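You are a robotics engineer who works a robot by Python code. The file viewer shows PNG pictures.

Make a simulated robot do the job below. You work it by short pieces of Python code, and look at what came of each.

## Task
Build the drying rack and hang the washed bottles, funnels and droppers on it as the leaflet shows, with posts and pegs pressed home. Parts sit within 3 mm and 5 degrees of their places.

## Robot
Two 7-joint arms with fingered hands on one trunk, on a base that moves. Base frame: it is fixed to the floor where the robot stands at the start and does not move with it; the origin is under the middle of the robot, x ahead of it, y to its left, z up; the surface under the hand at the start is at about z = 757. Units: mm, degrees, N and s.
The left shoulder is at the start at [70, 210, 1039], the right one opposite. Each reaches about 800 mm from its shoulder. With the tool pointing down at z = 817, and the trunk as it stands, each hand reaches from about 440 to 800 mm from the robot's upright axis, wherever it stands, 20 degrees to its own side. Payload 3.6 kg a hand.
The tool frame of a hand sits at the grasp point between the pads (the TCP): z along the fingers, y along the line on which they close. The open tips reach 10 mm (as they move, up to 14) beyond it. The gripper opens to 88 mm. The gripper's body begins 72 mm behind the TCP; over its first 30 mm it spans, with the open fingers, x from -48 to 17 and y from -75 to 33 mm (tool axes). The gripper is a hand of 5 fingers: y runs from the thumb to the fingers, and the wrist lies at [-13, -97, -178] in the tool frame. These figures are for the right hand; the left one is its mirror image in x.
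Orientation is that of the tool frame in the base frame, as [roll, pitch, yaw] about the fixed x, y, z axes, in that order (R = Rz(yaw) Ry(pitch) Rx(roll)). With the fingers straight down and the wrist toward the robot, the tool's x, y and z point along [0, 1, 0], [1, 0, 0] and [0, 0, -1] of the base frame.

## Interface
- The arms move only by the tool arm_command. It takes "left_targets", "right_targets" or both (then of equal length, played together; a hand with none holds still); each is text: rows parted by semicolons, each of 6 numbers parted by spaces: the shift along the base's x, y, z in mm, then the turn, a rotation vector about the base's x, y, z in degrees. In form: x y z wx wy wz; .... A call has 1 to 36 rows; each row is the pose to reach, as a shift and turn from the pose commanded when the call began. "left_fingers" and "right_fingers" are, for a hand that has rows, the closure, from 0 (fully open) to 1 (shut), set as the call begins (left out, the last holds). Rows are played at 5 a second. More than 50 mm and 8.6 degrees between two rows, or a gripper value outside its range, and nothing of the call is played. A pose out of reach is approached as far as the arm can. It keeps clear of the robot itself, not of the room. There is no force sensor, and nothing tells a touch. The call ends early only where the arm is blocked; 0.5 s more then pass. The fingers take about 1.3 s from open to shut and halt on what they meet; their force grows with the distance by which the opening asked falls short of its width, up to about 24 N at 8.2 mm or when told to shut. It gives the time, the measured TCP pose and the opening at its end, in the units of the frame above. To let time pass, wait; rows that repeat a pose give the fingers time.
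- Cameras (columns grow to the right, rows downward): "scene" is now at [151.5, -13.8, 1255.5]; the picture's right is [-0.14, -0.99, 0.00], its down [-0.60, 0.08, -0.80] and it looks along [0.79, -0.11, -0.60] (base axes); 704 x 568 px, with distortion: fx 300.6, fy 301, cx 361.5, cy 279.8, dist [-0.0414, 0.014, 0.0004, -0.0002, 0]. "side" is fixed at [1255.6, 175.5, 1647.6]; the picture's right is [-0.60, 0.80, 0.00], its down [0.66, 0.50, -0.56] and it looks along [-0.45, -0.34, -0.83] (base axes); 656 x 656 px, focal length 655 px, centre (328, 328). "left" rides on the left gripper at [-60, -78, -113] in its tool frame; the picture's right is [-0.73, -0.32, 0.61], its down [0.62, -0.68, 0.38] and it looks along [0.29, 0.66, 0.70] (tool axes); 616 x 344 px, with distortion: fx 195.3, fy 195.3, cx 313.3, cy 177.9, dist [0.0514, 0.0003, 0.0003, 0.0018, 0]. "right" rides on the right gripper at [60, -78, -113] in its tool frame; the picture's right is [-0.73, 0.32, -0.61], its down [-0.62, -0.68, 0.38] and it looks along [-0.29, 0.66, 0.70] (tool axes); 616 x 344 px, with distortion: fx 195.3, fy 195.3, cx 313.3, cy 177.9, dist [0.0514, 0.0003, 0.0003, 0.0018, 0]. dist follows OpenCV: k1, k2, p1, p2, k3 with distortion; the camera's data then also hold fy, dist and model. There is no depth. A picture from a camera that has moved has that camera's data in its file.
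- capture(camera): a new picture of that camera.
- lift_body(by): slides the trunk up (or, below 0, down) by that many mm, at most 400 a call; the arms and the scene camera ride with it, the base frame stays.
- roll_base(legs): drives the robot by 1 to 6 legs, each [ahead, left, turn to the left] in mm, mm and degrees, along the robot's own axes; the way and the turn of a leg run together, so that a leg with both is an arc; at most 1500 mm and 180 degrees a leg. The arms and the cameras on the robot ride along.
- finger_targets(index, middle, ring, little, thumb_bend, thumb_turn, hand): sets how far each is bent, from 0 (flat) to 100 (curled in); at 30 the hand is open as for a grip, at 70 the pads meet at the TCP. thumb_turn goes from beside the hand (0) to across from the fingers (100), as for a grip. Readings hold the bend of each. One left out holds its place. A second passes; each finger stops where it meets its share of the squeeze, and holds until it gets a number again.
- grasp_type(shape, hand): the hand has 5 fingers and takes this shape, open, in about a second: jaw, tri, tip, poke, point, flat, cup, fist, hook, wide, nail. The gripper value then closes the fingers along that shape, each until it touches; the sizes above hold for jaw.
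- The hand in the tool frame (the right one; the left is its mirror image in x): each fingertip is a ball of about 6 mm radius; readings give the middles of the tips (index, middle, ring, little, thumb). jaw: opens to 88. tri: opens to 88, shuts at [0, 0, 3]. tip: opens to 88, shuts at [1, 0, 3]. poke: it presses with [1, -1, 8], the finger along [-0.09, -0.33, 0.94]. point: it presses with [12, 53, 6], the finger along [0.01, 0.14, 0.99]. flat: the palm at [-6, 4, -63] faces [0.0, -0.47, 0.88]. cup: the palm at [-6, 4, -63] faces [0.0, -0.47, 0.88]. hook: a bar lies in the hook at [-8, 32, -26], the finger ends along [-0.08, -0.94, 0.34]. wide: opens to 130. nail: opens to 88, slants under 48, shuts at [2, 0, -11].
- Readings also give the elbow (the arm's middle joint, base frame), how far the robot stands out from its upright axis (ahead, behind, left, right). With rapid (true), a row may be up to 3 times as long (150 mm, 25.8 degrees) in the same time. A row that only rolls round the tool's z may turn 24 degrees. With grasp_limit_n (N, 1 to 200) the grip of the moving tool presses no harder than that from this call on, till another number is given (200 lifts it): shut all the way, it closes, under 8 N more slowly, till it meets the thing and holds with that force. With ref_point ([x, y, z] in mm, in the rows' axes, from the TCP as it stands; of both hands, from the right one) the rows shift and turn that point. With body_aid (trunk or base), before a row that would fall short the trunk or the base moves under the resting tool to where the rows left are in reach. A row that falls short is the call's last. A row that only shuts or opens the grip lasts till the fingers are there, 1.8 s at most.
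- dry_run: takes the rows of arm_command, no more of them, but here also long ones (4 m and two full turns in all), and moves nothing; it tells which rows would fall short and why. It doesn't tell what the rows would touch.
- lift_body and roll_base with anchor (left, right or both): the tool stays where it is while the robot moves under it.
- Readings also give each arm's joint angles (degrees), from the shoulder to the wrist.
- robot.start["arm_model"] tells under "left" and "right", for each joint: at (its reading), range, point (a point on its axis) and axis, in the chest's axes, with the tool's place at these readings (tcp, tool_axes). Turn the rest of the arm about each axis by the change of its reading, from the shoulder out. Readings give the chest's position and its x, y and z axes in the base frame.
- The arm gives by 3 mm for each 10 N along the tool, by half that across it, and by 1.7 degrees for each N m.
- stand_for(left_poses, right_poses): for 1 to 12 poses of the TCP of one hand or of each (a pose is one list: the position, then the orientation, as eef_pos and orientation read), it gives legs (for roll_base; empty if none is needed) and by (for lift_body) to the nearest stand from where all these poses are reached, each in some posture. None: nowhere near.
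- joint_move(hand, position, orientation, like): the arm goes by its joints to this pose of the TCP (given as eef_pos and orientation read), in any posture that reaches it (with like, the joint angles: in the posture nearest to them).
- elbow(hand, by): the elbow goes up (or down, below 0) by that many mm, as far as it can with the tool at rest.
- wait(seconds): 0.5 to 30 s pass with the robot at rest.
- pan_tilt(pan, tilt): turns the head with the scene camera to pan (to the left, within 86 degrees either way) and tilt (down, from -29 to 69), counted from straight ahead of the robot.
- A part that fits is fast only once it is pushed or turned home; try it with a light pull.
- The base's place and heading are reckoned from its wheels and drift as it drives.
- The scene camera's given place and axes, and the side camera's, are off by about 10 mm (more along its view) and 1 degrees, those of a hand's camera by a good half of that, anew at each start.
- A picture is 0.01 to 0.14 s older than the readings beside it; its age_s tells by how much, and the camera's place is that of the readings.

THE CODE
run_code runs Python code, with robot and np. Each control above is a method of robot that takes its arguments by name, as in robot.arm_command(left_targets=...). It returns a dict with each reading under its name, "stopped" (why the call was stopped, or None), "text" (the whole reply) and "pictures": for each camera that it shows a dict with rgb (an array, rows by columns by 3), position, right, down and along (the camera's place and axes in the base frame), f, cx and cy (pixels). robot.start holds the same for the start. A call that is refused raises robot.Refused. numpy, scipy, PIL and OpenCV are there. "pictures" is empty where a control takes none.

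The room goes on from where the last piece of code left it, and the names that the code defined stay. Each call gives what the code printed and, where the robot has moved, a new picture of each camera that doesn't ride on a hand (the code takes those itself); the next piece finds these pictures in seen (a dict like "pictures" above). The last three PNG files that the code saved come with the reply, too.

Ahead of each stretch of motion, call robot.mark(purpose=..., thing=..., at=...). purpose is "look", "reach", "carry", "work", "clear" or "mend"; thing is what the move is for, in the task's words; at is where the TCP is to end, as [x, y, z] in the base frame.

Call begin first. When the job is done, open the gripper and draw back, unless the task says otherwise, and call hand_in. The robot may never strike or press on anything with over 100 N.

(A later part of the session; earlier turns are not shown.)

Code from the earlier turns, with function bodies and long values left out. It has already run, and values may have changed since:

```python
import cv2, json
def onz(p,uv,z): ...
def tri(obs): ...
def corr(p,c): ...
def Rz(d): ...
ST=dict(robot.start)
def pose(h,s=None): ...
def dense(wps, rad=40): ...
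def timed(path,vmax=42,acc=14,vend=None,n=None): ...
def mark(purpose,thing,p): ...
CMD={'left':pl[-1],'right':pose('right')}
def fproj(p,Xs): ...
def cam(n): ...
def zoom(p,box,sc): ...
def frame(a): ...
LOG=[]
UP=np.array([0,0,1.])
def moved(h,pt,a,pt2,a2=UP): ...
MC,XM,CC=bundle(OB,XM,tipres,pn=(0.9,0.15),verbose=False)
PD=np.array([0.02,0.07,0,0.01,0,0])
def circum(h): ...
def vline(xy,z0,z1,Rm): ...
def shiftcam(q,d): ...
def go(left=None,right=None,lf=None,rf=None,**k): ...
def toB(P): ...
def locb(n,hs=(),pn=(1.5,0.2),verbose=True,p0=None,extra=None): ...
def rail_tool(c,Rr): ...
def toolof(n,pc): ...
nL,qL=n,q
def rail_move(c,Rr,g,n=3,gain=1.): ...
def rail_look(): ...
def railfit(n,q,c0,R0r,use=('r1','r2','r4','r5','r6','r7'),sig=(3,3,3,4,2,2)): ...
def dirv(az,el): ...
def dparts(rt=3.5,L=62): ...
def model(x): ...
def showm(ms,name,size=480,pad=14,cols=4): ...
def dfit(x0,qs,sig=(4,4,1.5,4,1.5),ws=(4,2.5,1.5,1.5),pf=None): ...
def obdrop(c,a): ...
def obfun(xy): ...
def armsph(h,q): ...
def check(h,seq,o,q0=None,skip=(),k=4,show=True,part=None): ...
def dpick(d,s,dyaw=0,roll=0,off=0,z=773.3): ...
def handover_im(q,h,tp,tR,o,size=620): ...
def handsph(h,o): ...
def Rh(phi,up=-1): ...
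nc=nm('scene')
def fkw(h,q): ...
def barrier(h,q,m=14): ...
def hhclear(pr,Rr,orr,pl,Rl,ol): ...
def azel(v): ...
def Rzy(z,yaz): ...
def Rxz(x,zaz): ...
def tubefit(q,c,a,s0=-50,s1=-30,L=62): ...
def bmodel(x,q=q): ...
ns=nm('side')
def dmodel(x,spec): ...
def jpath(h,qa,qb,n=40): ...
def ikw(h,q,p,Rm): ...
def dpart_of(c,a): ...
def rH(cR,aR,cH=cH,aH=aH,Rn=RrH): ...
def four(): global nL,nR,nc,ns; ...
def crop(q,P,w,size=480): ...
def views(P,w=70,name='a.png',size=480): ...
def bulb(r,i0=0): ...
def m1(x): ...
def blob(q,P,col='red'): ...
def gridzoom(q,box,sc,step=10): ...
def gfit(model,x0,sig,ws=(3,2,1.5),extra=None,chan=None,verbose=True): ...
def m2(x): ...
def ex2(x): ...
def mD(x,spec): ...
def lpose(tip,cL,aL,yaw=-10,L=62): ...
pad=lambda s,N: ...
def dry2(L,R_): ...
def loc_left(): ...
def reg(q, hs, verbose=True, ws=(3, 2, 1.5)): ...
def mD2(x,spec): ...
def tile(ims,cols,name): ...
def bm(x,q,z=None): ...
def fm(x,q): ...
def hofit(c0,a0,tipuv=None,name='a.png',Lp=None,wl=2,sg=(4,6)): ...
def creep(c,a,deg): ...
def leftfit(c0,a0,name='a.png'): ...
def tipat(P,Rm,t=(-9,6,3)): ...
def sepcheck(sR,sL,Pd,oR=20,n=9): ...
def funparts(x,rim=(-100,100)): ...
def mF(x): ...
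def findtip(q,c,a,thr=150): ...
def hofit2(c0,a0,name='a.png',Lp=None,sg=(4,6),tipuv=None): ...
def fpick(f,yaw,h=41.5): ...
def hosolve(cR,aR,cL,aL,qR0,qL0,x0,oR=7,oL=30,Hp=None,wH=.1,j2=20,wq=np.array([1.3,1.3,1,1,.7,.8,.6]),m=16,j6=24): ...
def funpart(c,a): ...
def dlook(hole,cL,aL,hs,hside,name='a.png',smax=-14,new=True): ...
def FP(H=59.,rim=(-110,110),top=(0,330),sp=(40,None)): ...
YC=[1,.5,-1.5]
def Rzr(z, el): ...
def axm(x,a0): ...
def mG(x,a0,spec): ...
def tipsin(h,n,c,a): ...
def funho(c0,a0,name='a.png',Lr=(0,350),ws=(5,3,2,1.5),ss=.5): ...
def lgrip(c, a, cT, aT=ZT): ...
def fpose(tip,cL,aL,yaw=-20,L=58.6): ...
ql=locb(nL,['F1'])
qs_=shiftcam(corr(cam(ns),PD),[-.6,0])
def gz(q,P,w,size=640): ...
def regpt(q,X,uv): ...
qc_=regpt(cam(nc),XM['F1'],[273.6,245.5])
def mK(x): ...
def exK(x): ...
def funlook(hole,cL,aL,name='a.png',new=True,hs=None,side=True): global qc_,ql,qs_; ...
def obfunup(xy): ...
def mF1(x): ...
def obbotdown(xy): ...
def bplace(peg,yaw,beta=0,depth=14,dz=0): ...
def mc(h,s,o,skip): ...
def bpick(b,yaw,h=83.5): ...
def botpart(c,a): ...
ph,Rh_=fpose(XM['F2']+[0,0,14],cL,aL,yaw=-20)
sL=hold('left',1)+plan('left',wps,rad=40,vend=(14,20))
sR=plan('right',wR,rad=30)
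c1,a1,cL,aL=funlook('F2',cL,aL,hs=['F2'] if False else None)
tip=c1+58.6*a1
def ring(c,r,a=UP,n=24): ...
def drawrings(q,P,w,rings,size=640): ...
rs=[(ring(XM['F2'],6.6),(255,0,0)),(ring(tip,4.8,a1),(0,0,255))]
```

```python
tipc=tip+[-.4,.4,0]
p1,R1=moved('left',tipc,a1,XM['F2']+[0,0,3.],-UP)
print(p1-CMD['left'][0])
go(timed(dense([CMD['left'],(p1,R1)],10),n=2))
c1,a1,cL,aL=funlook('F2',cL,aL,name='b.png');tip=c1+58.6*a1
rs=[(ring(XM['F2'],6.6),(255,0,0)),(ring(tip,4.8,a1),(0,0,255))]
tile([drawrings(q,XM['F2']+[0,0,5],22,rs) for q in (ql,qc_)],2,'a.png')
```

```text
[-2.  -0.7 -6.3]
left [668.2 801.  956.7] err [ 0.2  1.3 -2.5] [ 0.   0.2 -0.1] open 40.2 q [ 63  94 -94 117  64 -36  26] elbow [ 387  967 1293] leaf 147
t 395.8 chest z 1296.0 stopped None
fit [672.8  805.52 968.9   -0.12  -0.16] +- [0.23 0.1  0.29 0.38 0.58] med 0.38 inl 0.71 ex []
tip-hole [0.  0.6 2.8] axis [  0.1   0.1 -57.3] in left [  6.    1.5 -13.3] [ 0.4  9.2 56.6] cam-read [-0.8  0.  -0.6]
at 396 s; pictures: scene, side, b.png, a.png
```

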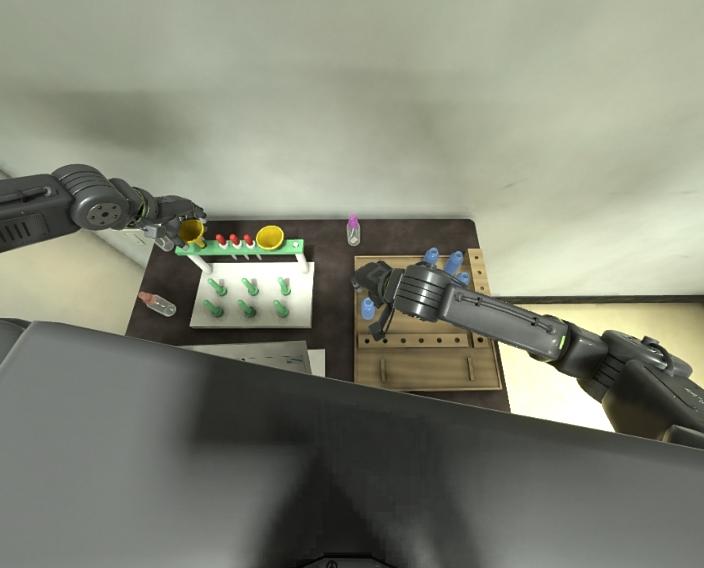

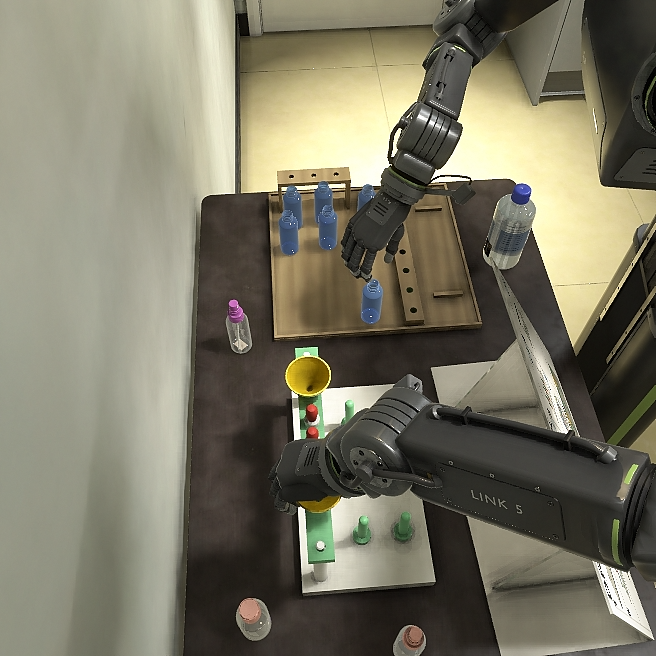

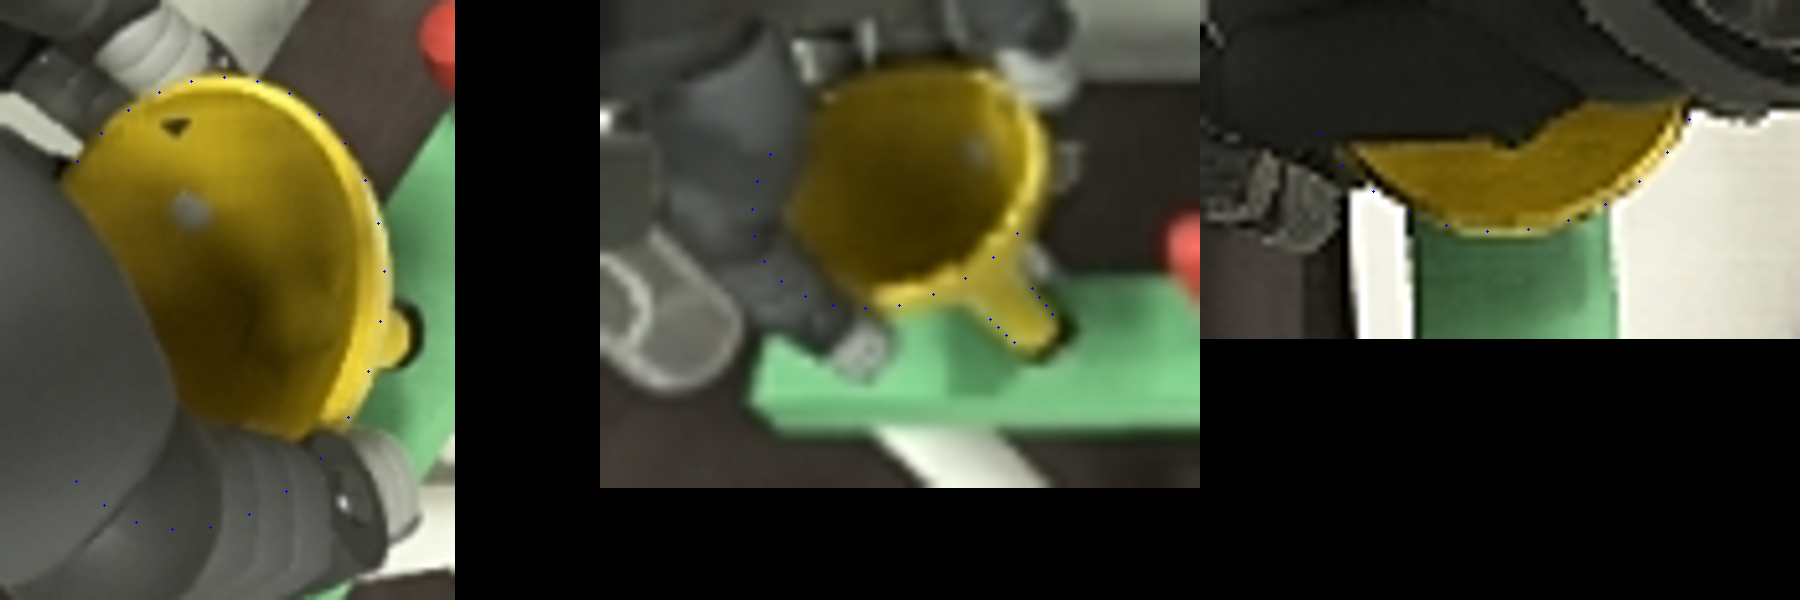

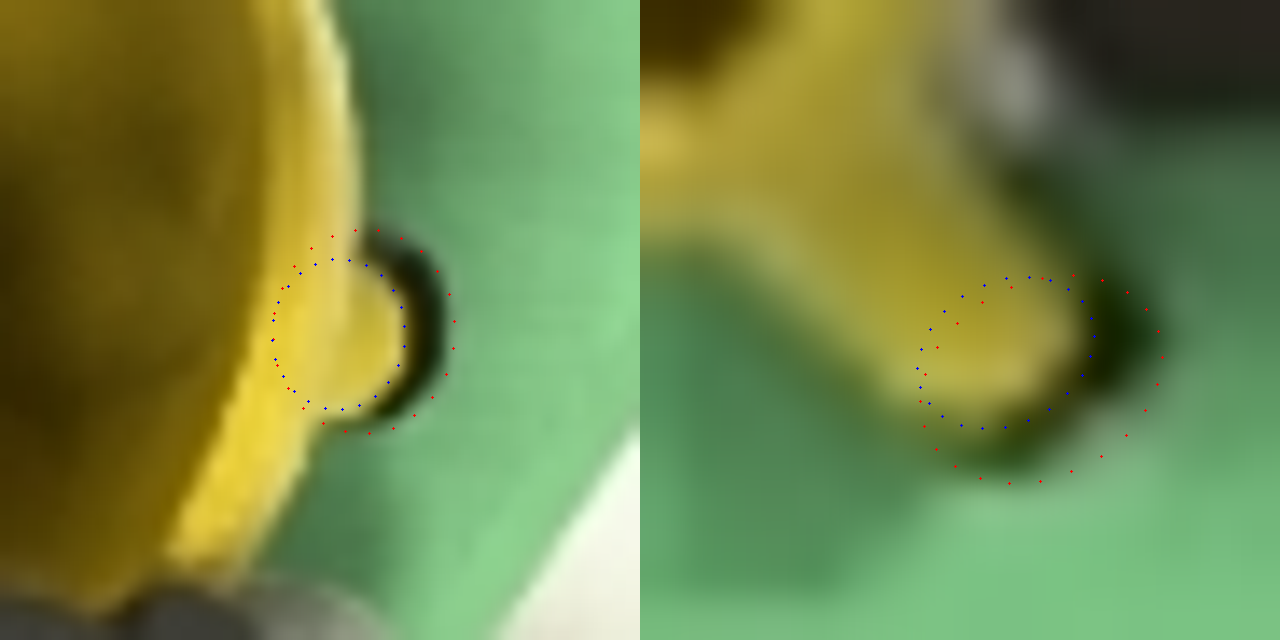

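```python
p0_,R0_=CMD['left']
go([(p0_+[0.1,-.9,-2],R0_),(p0_+[0.1,-.9,-7],R0_),(p0_+[0.1,-.9,-14],R0_)])
c1,a1,cL,aL=funlook('F2',cL,aL,name='b.png');tip=c1+58.6*a1
```

```text
left [668.9 800.9 943.2] err [ 0.8  2.1 -2. ] [ 0.   0.2 -0.1] open 36.0 q [ 62  92 -95 115  62 -34  27] elbow [ 392  960 1285] leaf 140
t 396.9 chest z 1296.0 stopped None
fit [675.45 806.35 961.44   4.25   5.5 ] +- [0.26 0.12 0.3  0.48 0.56] med 0.11 inl 0.72 ex []
tip-hole [-1.4  7.2 -4.2] axis [ -3.8   5.7 -56.9] in left [  7.5   2.1 -19.8] [ 4.4  3.5 57. ] cam-read [-1.  0. -1.]
at 397 s; pictures: scene, side, b.png
```

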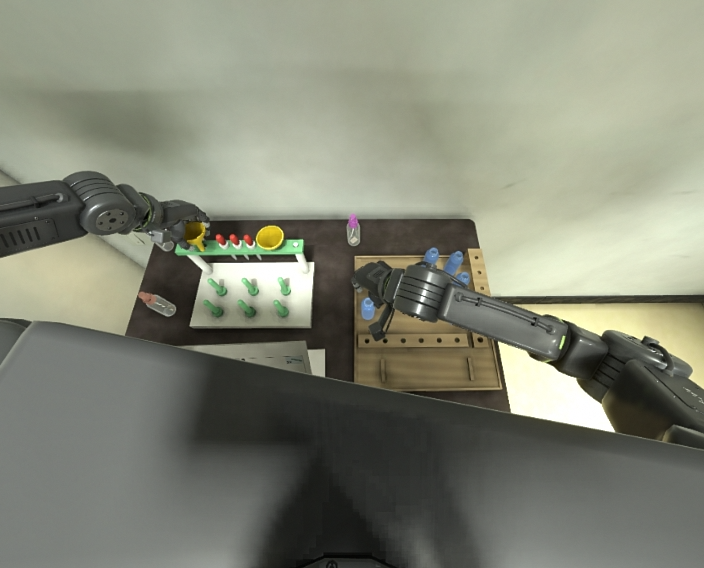

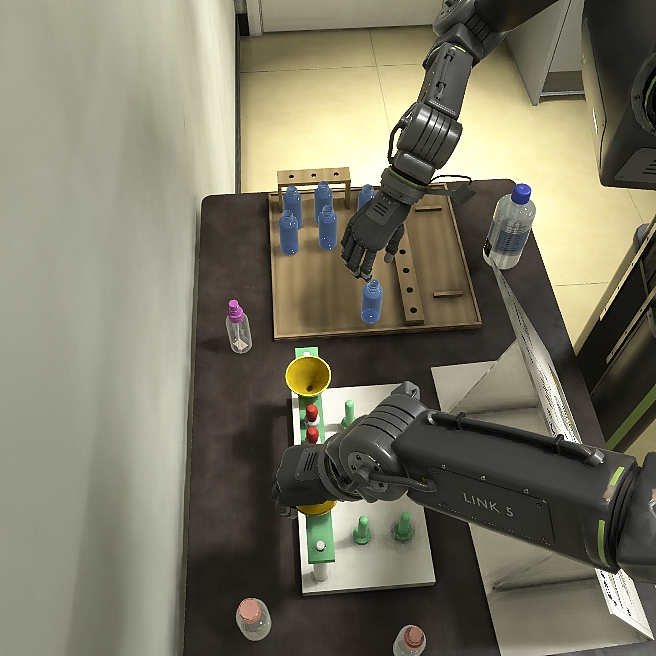

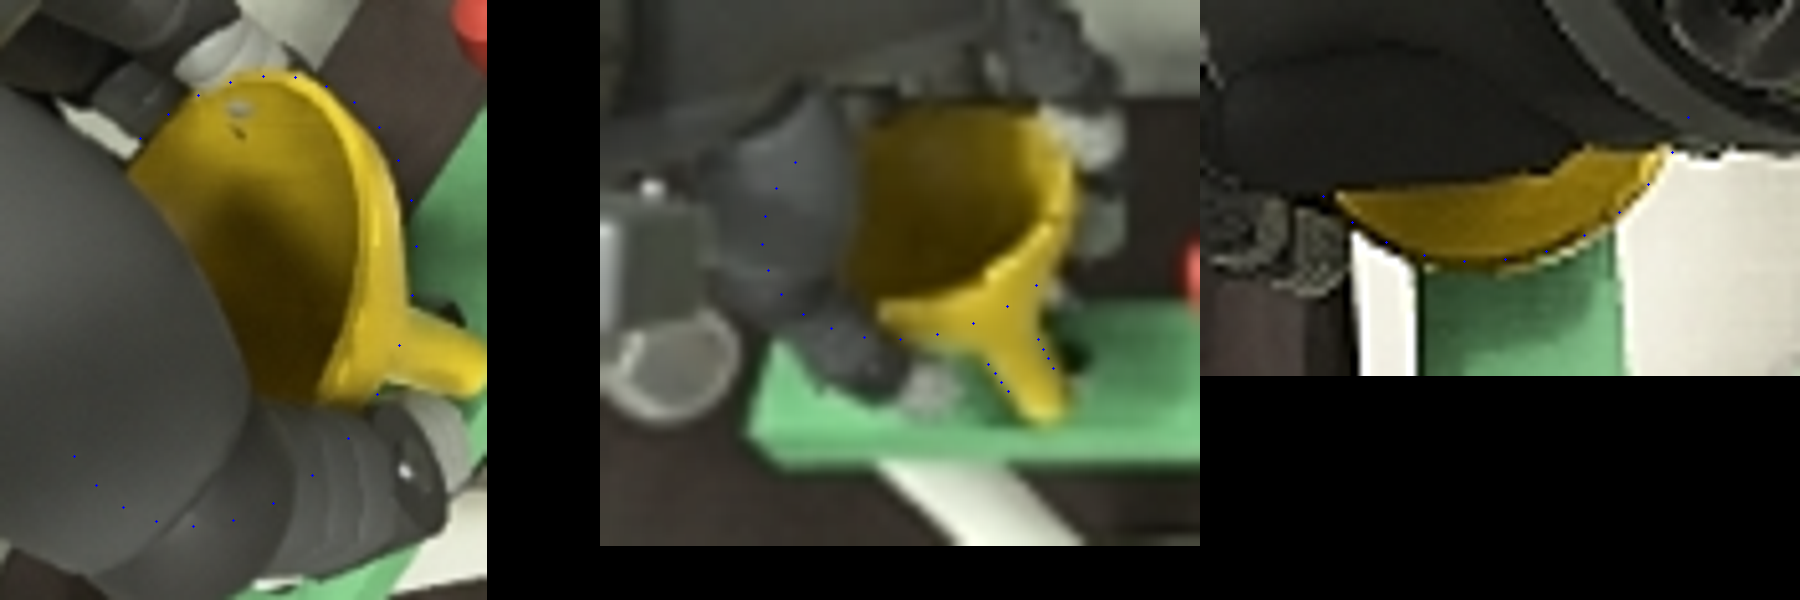

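```python
tile([gz(ql,XM['F2']+[0,0,25],55,700),gz(qc_,XM['F2']+[0,0,25],50,700)],2,'a.png')
print(circum('left'))
print({k:v for k,v in ST.items() if 'left' in k})
```

```text
(array([1.6, 1.2]), np.float64(23.46331128356289))
{'left_eef_pos': [1043.4, 14.8, 943.2], 'left_orientation': [-170.8, 0.5, 20.7], 'left_opening': 36.0, 'left_shape': 'jaw', 'left_bend': [54.0, 55.0, 57.0, 59.0, 53.0, 100.0], 'left_fingertips': [[-6.0, 23.4, 2.5], [9.2, 23.4, 2.5], [23.6, 19.7, -0.4], [36.3, 20.7, -9.1], [-0.1, -22.2, 1.7]], 'left_joint angles': [62.1, 92.4, -95.2, 115.3, 61.5, -33.7, 27.3], 'left_elbow': [983.6, 328.5, 1285.2], 'trunk travel left (down, up)': [-832.0, 108.0], "left joints allow a turn about the tool's z of": [0.0, -60.0]}
at 397 s; pictures: a.png
```

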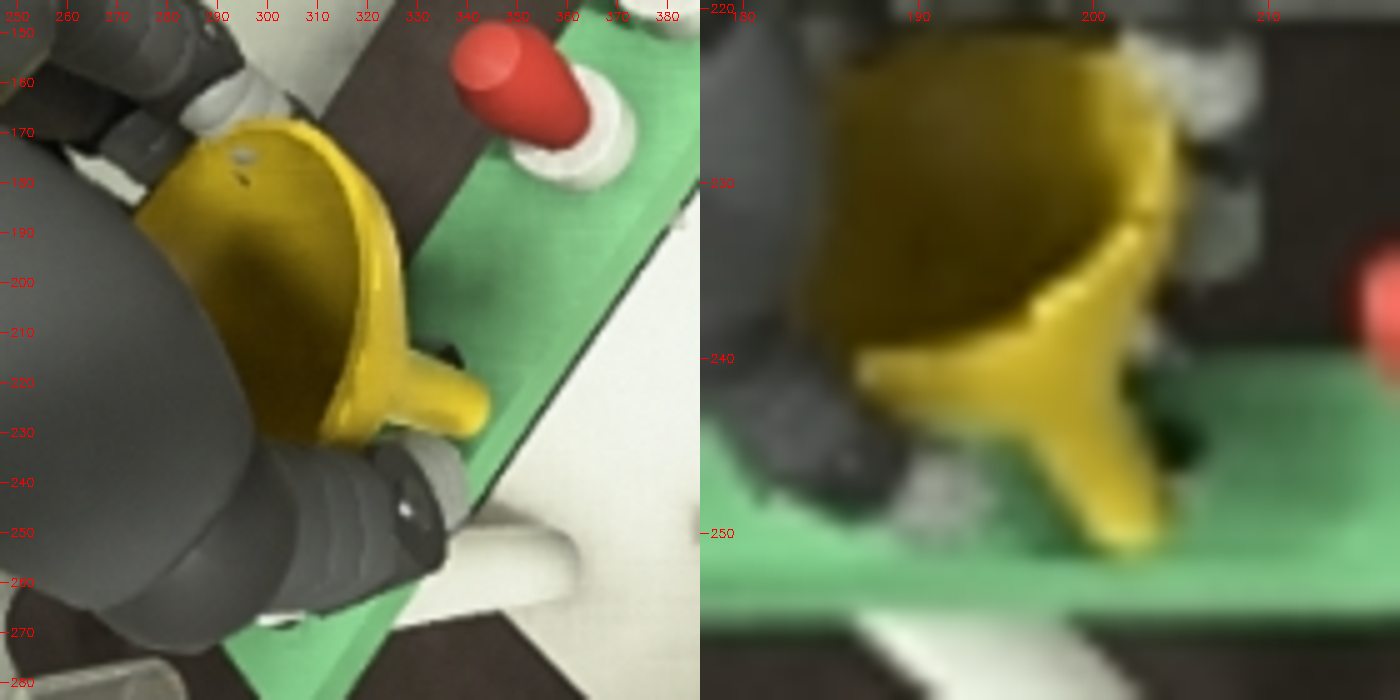

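```python
t1=onz(ql,(338.5,224.5),909);t2=onz(qc_,(202,249),909);print(t1,t2)
```

```text
[[664.6 805.6 909. ]] [[664.4 805.8 909. ]]
at 397 s; pictures: none, as the robot has not moved
```

```python
tip0=np.array([664.5,805.7,909]);best=None
for cx in (678,682):
    c0=np.array([cx,806,965.]);a0=(tip0-c0)/np.linalg.norm(tip0-c0);c0=tip0-58.6*a0
    def mK(x): 
        a=axm(x,a0);return [(ql,x[:3],a,[('c',0.3,28.9,-170,-70,12),('s',44,5.4,56,4.9,4),('c',58.6,4.8,-70,70,6)]),(qc_,x[:3],a,[('c',0.3,28.9,60,130,8),('s',44,5.4,56,4.9,4),('s',8,23,26,10.5,5)]),(qs_,x[:3],a,[('c',0.3,28.9,-50,50,12)])]
    x=gfit(mK,np.r_[c0,0,0],[3,3,2,4,4],ws=(4,3,2,1.5),chan=YC)
    print(x[:3]+58.6*axm(x,a0),axm(x,a0)*57.3)
showm(mK(x),'a.png',600)
```

```text
fit [674.64 805.97 962.6   -4.63   0.97] +- [0.22 0.12 0.25 0.27 0.2 ] med 0.21 inl 0.83 ex []
[665.6 806.4 904.7] [ -8.9   0.5 -56.6]
fit [674.69 805.97 962.56  -8.38   1.12] +- [0.22 0.12 0.25 0.27 0.2 ] med 0.21 inl 0.88 ex []
[665.6 806.4 904.7] [ -8.9   0.5 -56.6]
at 397 s; pictures: a.png
```

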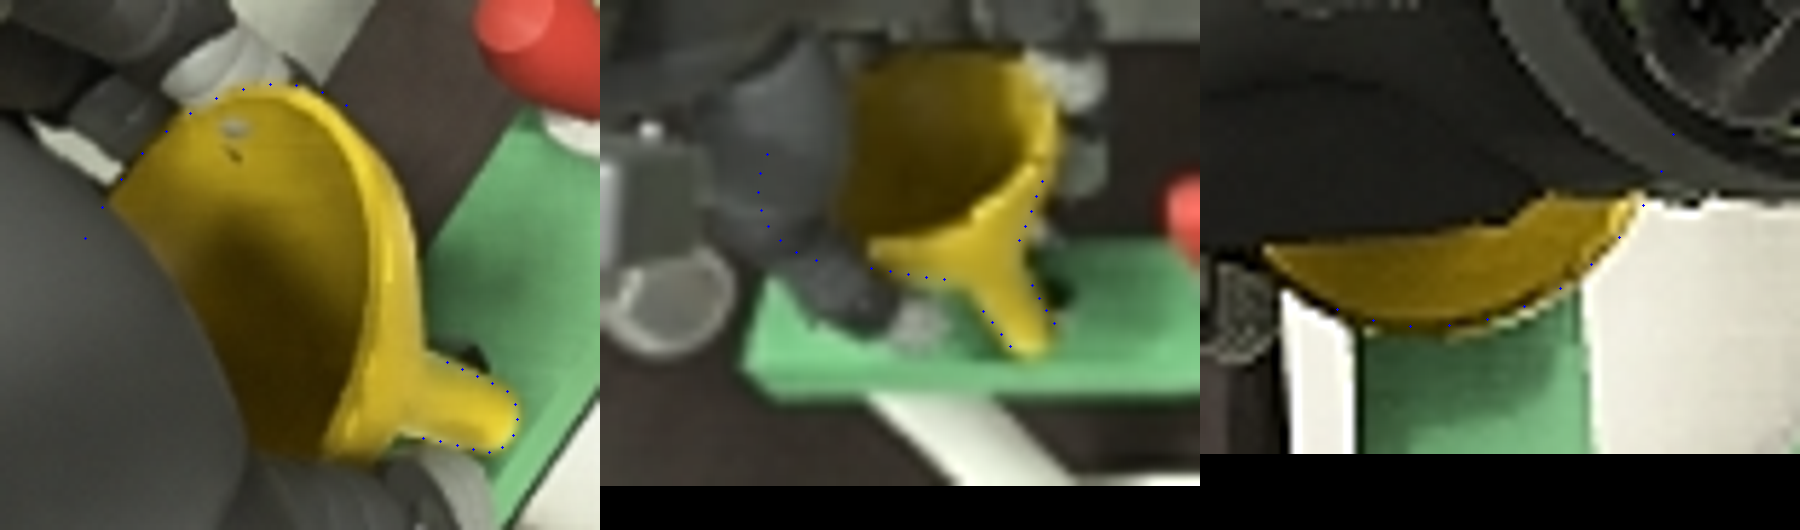

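```python
p0_,R0_=CMD['left']
mark('mend','funnel',p0_+[3,0,9])
go([(p0_+[0,0,4],R0_),(p0_+[3,-.5,9],R0_)])
four()
ql=locb(nL,[],verbose=False);qs_=shiftcam(corr(cam(ns),PD),[-.6,0]);qc_=shiftcam(cam(nc),[.4,0])
tile([gz(ql,XM['F2']+[0,0,25],55,700),gz(qc_,XM['F2']+[0,0,25],50,700)],2,'a.png')
```

```text
left [671.3 800.1 950.8] err [ 0.3  1.8 -3.4] [ 0.   0.2 -0.1] open 33.5 q [ 63  93 -94 116  63 -35  26] elbow [ 389  966 1288] leaf 146
t 397.7 chest z 1296.0 stopped None
at 398 s; pictures: scene, side, a.png
```

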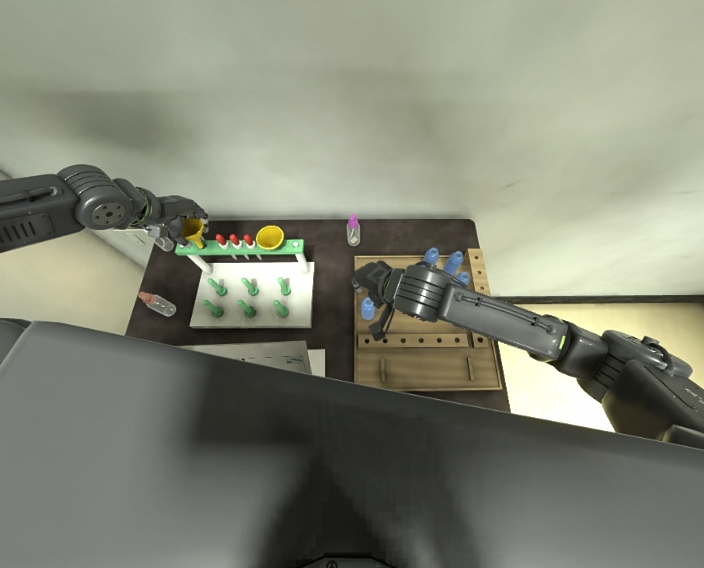

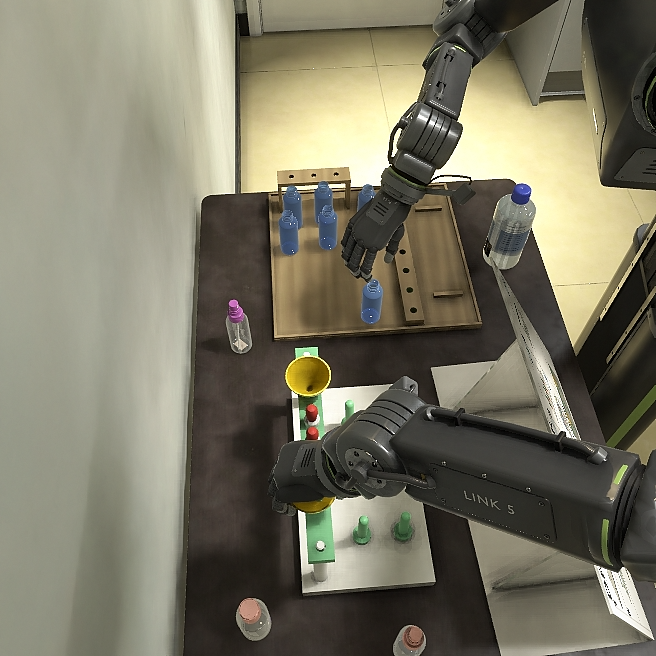

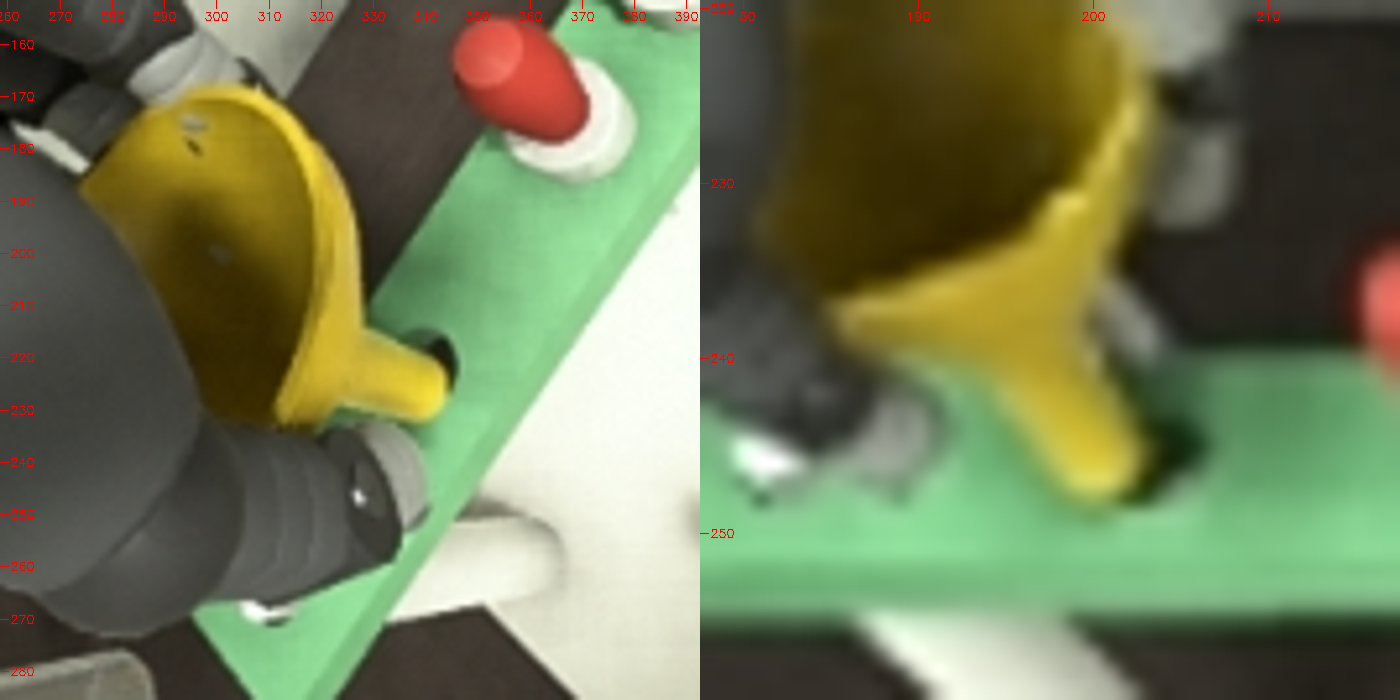

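```python
print(tri([(ql,(338.7,225.3)),(qc_,(200,245.3))]))
def funfit(c0,a0,L0=56,name='a.png'):
    def mK(x): 
        a=axm(x,a0);L=x[5];return [(ql,x[:3],a,[('c',0.3,28.9,-170,-90,8),('c',0,27.6,-70,20,12),('s',42,5.5,L-2,4.9,4),('c',L,4.8,-70,70,6)]),(qc_,x[:3],a,[('c',0,27.6,-40,40,8),('s',42,5.5,L-2,4.9,4),('c',L,4.8,-50,50,4),('s',8,23,26,10.5,5)]),(qs_,x[:3],a,[('c',0.3,28.9,-40,40,12)])]
    x=gfit(mK,np.r_[c0,0,0,L0],[3,3,2,4,4,2],ws=(4,3,2,1.5),chan=YC);a=axm(x,a0);showm(mK(x),name,600)
    tip=x[:3]+x[5]*a;print('tip-hole',tip-XM['F2'],'axis',a*57.3,'L',x[5]);return x[:3],a,tip
tip0=tri([(ql,(338.7,225.3)),(qc_,(200,245.3))])[0];a0=np.array([-.2,.01,-.98]);a0/=np.linalg.norm(a0)
c1,a1,tip=funfit(tip0-56*a0,a0)
```

```text
(array([665.9, 804.3, 921.9]), [0.1462676520685957, 0.14626765206862272])
fit [679.71 805.55 971.85   2.38  -0.87  54.91] +- [0.22 0.1  0.27 0.23 0.18] med 0.22 inl 0.71 ex []
tip-hole [-6.5  0.4 11.1] axis [-13.8  -0.2 -55.6] L 54.90935739983129
at 398 s; pictures: a.png
```

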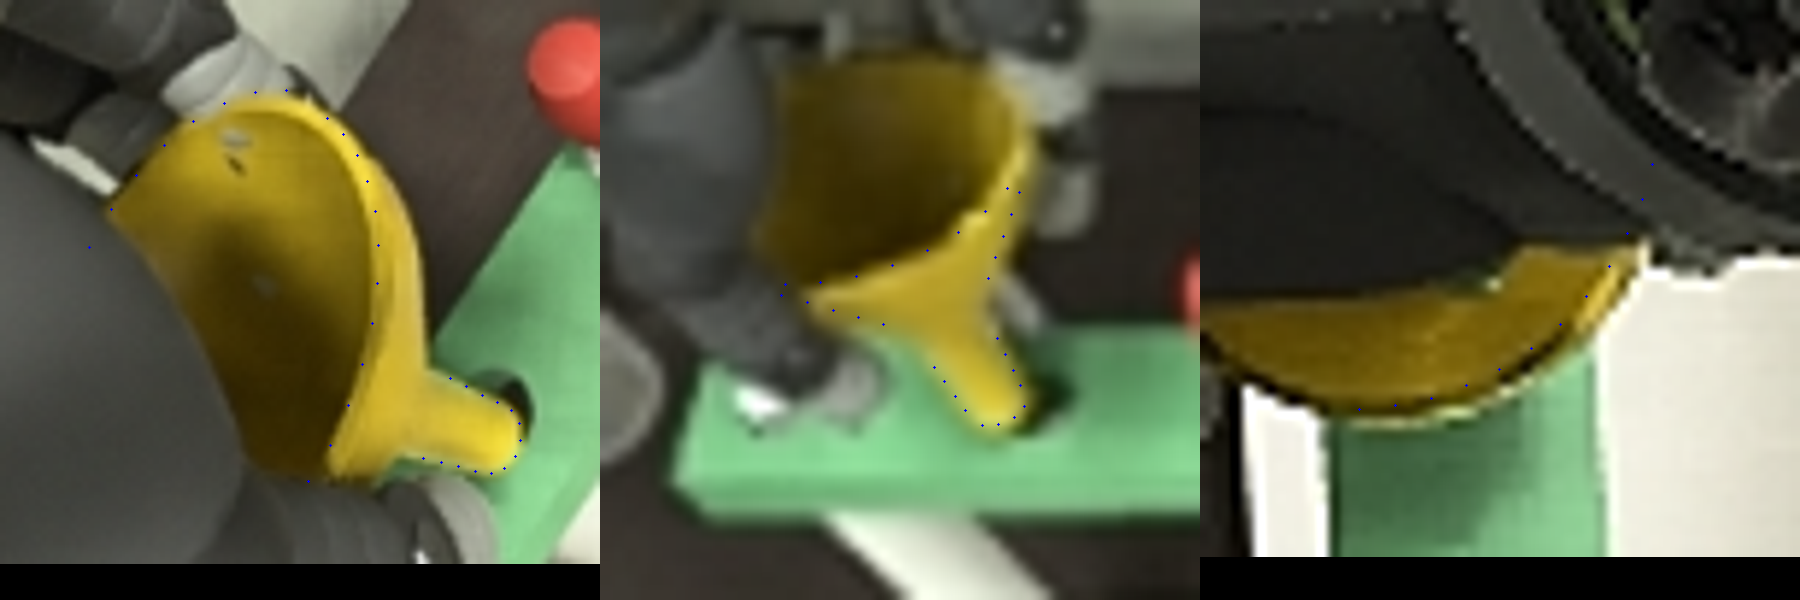

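```python
rs=[(ring(XM['F2'],6.6),(255,0,0)),(ring(tip,4.8,a1),(0,0,255))]
tile([drawrings(q,XM['F2']+[0,0,5],22,rs) for q in (ql,qc_)],2,'b.png')
p1,R1=moved('left',tip,a1,XM['F2']+[0,-.5,6.],-UP);print(p1-CMD['left'][0],azel(R1[:,2]))
s=timed(dense([CMD['left'],(p1,R1)],10),n=4)
check('left',s,34,k=5)
check('left',[(p1+[0,0,-32],R1)],34,k=5);check('left',[(p1+[0,0,-32],R1)],76,k=5)
```

```text
[-2.3 -1.  -5. ] [ 28. -84.]
left n 4 fails [] step 17 D3:18 rail:32 D2:44 P2:50 D1:71 | q [  62   96 -102  121   23  -25   58] J6 -34.0 -25.0 elbow [ 372.  969. 1293.]
left n 1 fails [] step 53 rail:1 D3:12 P2:34 D2:37 H3:54 | q [  60   92 -105  117   10  -23   70] J6 -23.0 -23.0 elbow [ 390.  966. 1281.]
left n 1 fails [] step 53 rail:15 D3:17 D2:38 P2:46 H3:48 | q [  60   92 -105  117   10  -23   70] J6 -23.0 -23.0 elbow [ 390.  966. 1281.]
at 398 s; pictures: b.png
```

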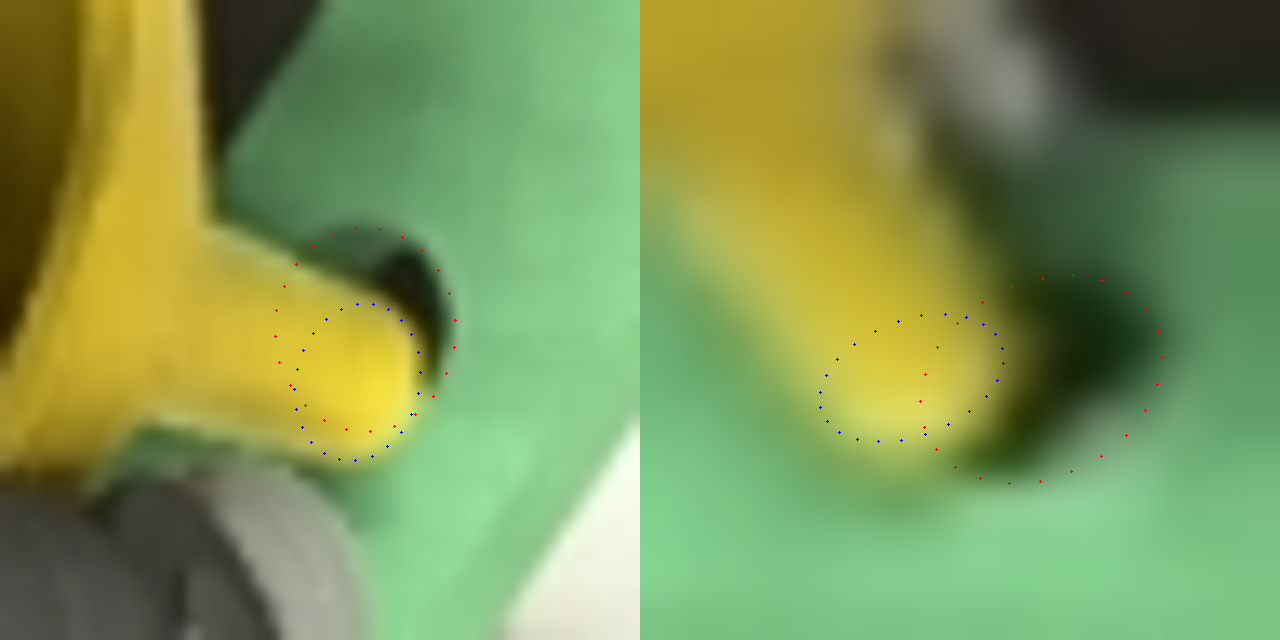

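```python
for d in (-30,-20,-10,0,10):
    T=XM['F2']+[0,-.5,6.];Rq=Rz(d);p2=T+Rq@(p1-T);R2=Rq@R1
    s=timed(dense([CMD['left'],(p2,R2)],10),n=6)+vline(p2,p2[2],p2[2]-32,R2)
    print(d,end=' ');check('left',s,34,k=4)
```

```text
-30 left n 14 fails [] step 25 D3:-3 rail:1 D2:24 P2:27 | q [  61   92 -103  106  124  -13  -64] J6 -34.0 -13.0 elbow [ 391.  965. 1282.]
-20 left n 14 fails [] step 11 rail:1 D3:2 D2:28 P2:31 | q [ 56  93 -99 110  74  -8  -8] J6 -34.0 -8.0 elbow [ 388.  966. 1284.]
-10 left n 14 fails [] step 6 rail:1 D3:6 D2:32 P2:35 | q [  63   93 -107  114   25  -14   48] J6 -35.0 -14.0 elbow [ 386.  966. 1283.]
0 left n 14 fails [] step 12 rail:1 D3:12 P2:34 D2:37 | q [  62   92 -107  117   11  -23   70] J6 -35.0 -23.0 elbow [ 390.  966. 1281.]
10 left n 14 fails [] step 14 rail:2 D3:18 P2:29 D2:42 | q [  60   91 -105  120    7  -34   81] J6 -35.0 -33.0 elbow [ 396.  964. 1277.]
at 398 s; pictures: none, as the robot has not moved
```

```python
T=XM['F2']+[0,-.5,6.];Rq=Rz(6);p2=T+Rq@(p1-T);R2=Rq@R1
s=timed(dense([CMD['left'],(p2,R2)],10),n=5)
go(s)
four()
ql=locb(nL,[],verbose=False);qs_=shiftcam(corr(cam(ns),PD),[-.6,0]);qc_=shiftcam(cam(nc),[.4,0])
c1,a1,tip=funfit(T+[0,0,56],-UP,name='b.png')
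rs=[(ring(XM['F2'],6.6),(255,0,0)),(ring(tip,4.8,a1),(0,0,255))]
tile([drawrings(q,XM['F2']+[0,0,5],22,rs) for q in (ql,qc_)],2,'a.png')
```

```text
left [670.7 797.7 946.9] err [ 1.1  0.7 -2.3] [-0.3 -0.  -0.1] open 33.4 q [  62   96 -102  123   17  -30   69] elbow [ 377  967 1293] leaf 97
t 399.2 chest z 1296.0 stopped None
fit [672.83 804.62 968.38   0.15  -1.06  54.11] +- [0.24 0.1  0.18 0.23 0.21] med 0.40 inl 0.63 ex []
tip-hole [-0.3 -1.4  6.8] axis [ -0.2  -1.  -57.3] L 54.10539597748173
at 399 s; pictures: scene, side, b.png, a.png
```

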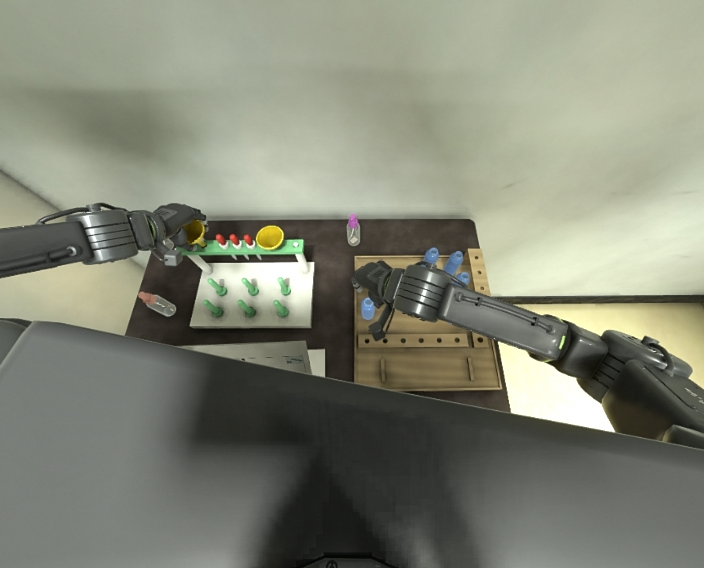

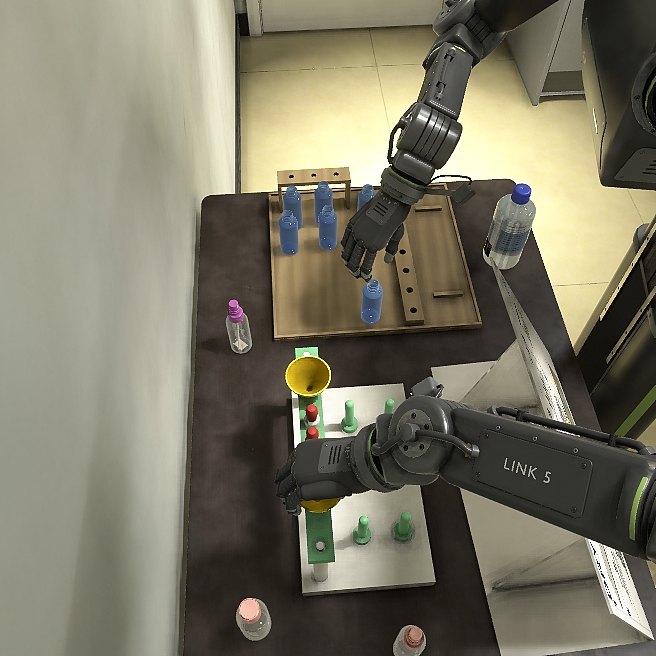

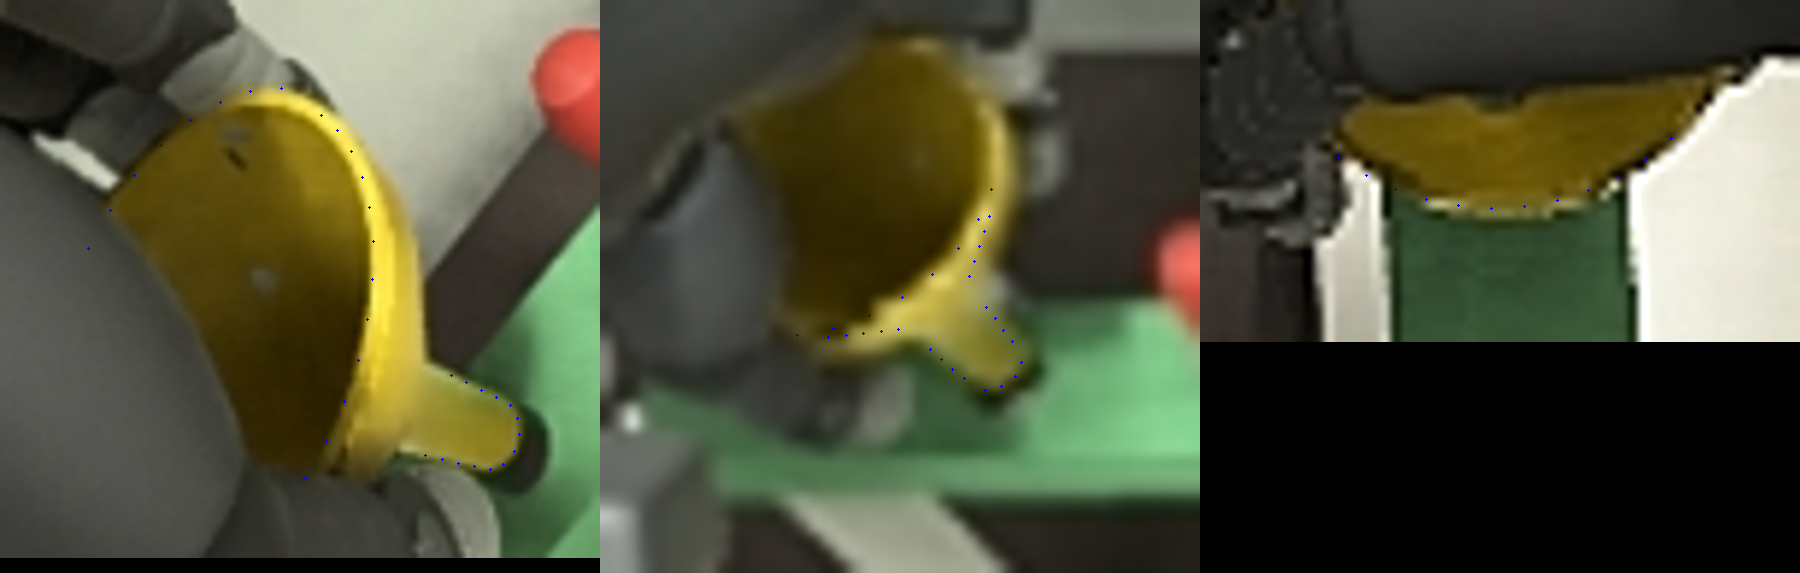

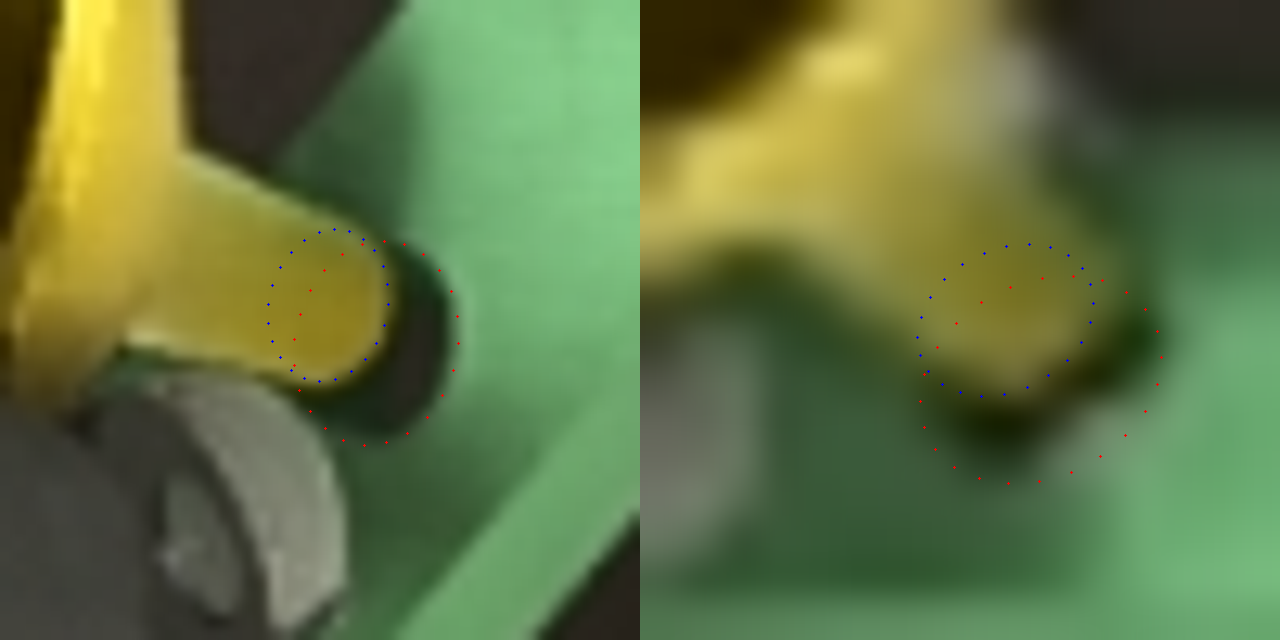

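```python
for l in LOG[-4:]: print(l[0],l[2][0])
pc,Rc_=[l for l in LOG if l[0]=='left'][-3][2]
tipL=Rc_.T@(np.array([664.6,805.6,908.5])-(pc+[-1,0,-1]));print(tipL)
tp,tR=toolof(nL,ql);print('camread',tp-pose('left')[0],'tip by contact',tp+tR@tipL-XM['F2'],'fit in hand',tR.T@(tip-tp),'cam',ql['position'])
d=tip-ql['position'];print('ray',d/abs(d[2]));d=tip-qc_['position'];print('ray',d/abs(d[2]))
print(tR.T@a1)
```

```text
left [668.2 801.  956.7]
left [668.9 800.9 943.2]
left [671.3 800.1 950.8]
left [670.7 797.7 946.9]
[ 3.6  0.8 34. ]
camread [-0.3  0.6 -0.3] tip by contact [ 2.  -1.6  5.6] fit in hand [ 3.3 -1.4 32.6] cam [ 577.7  757.5 1043.7]
ray [ 0.7  0.4 -1. ]
ray [ 0.6  0.6 -1. ]
[-0.1 -0.1  1. ]
at 399 s; pictures: none, as the robot has not moved
```

```python
p0_,R0_=CMD['left'];tipL=tR.T@(tip-tp);aL=tR.T@a1;cL=tR.T@(c1-tp)
go([(p0_+[.3,1.3,-2],R0_),(p0_+[.3,1.3,-5],R0_)])
def fl2():
    global ql,qs_,qc_,tp,tR,tip
    four();ql=locb(nL,[],verbose=False);qs_=shiftcam(corr(cam(ns),PD),[-.6,0]);qc_=shiftcam(cam(nc),[.4,0]);tp,tR=toolof(nL,ql);tip=tp+tR@tipL
    print('tip-hole',tip-XM['F2'],'camread',tp-pose('left')[0])
    rs=[(ring(XM['F2'],6.6),(255,0,0)),(ring(tip,4.8,tR@aL),(0,0,255))]
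    tile([drawrings(q,XM['F2']+[0,0,5],22,rs) for q in (ql,qc_)],2,'a.png')
fl2()
```

```text
left [670.1 798.3 943.2] err [ 0.3  0.  -1. ] [-0.3 -0.  -0.1] open 33.4 q [  62   95 -103  122   15  -30   70] elbow [ 379  968 1290] leaf 95
t 399.9 chest z 1296.0 stopped None
tip-hole [-1.  -0.6  2.1] camread [-0.6  0.8 -1.3]
at 400 s; pictures: scene, side, a.png
```

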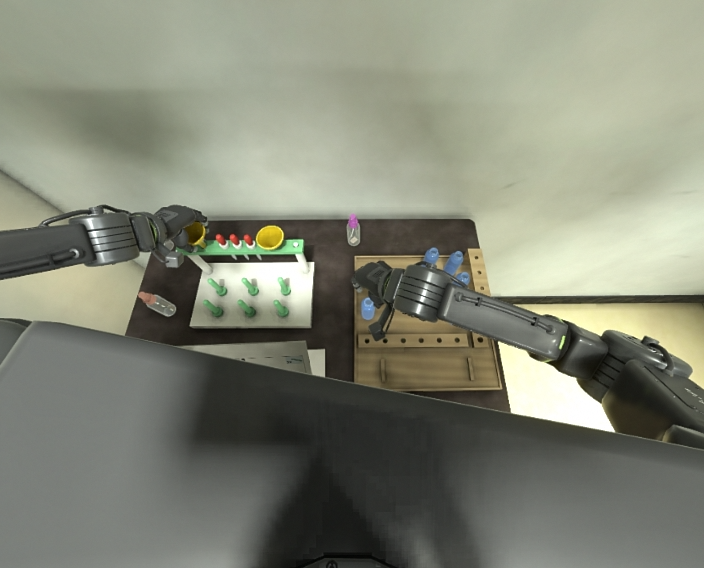

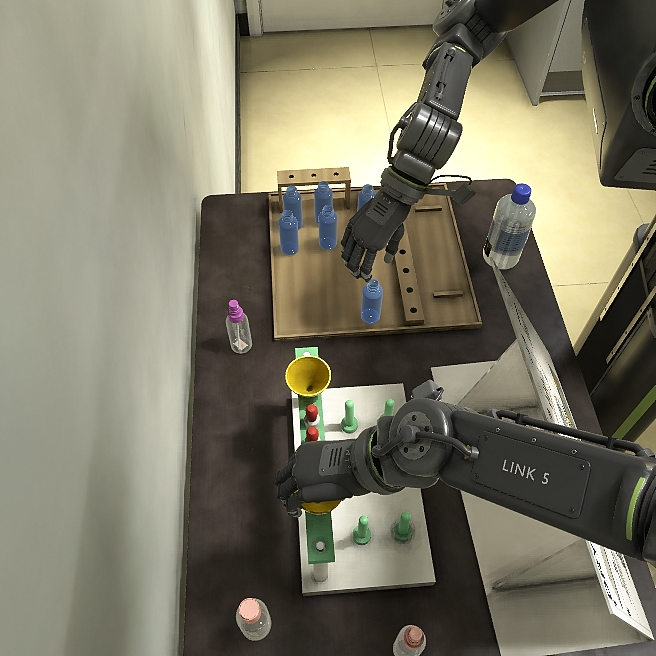

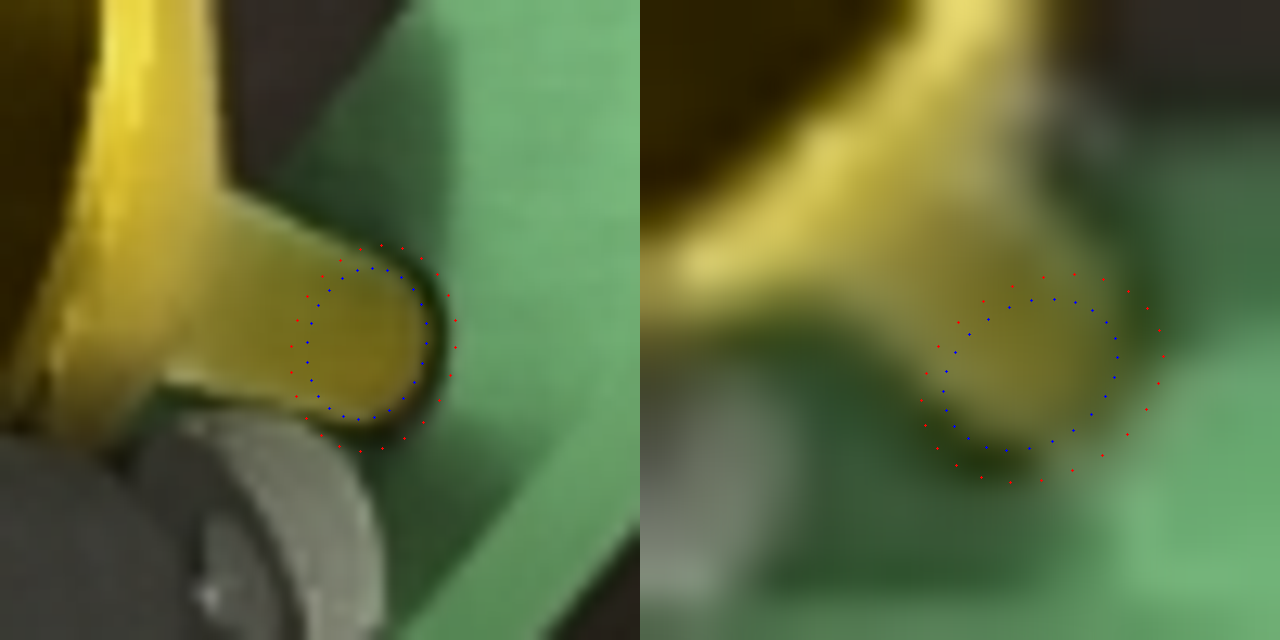

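```python
p0_,R0_=CMD['left']
go([(p0_+[1.6,.9,-2],R0_),(p0_+[1.6,.9,-4],R0_),(p0_+[1.6,.9,-7.5],R0_)])
fl2()
```

```text
left [672.1 800.9 934.6] err [ 0.7  1.8 -2.1] [-0.4  0.1 -0. ] open 33.2 q [  61   94 -103  121   14  -29   72] elbow [ 383  965 1290] leaf 93
t 400.8 chest z 1296.0 stopped None
tip-hole [ 1.2  0.8 -5. ] camread [-0.2 -0.5  0.2]
at 401 s; pictures: scene, side, a.png
```

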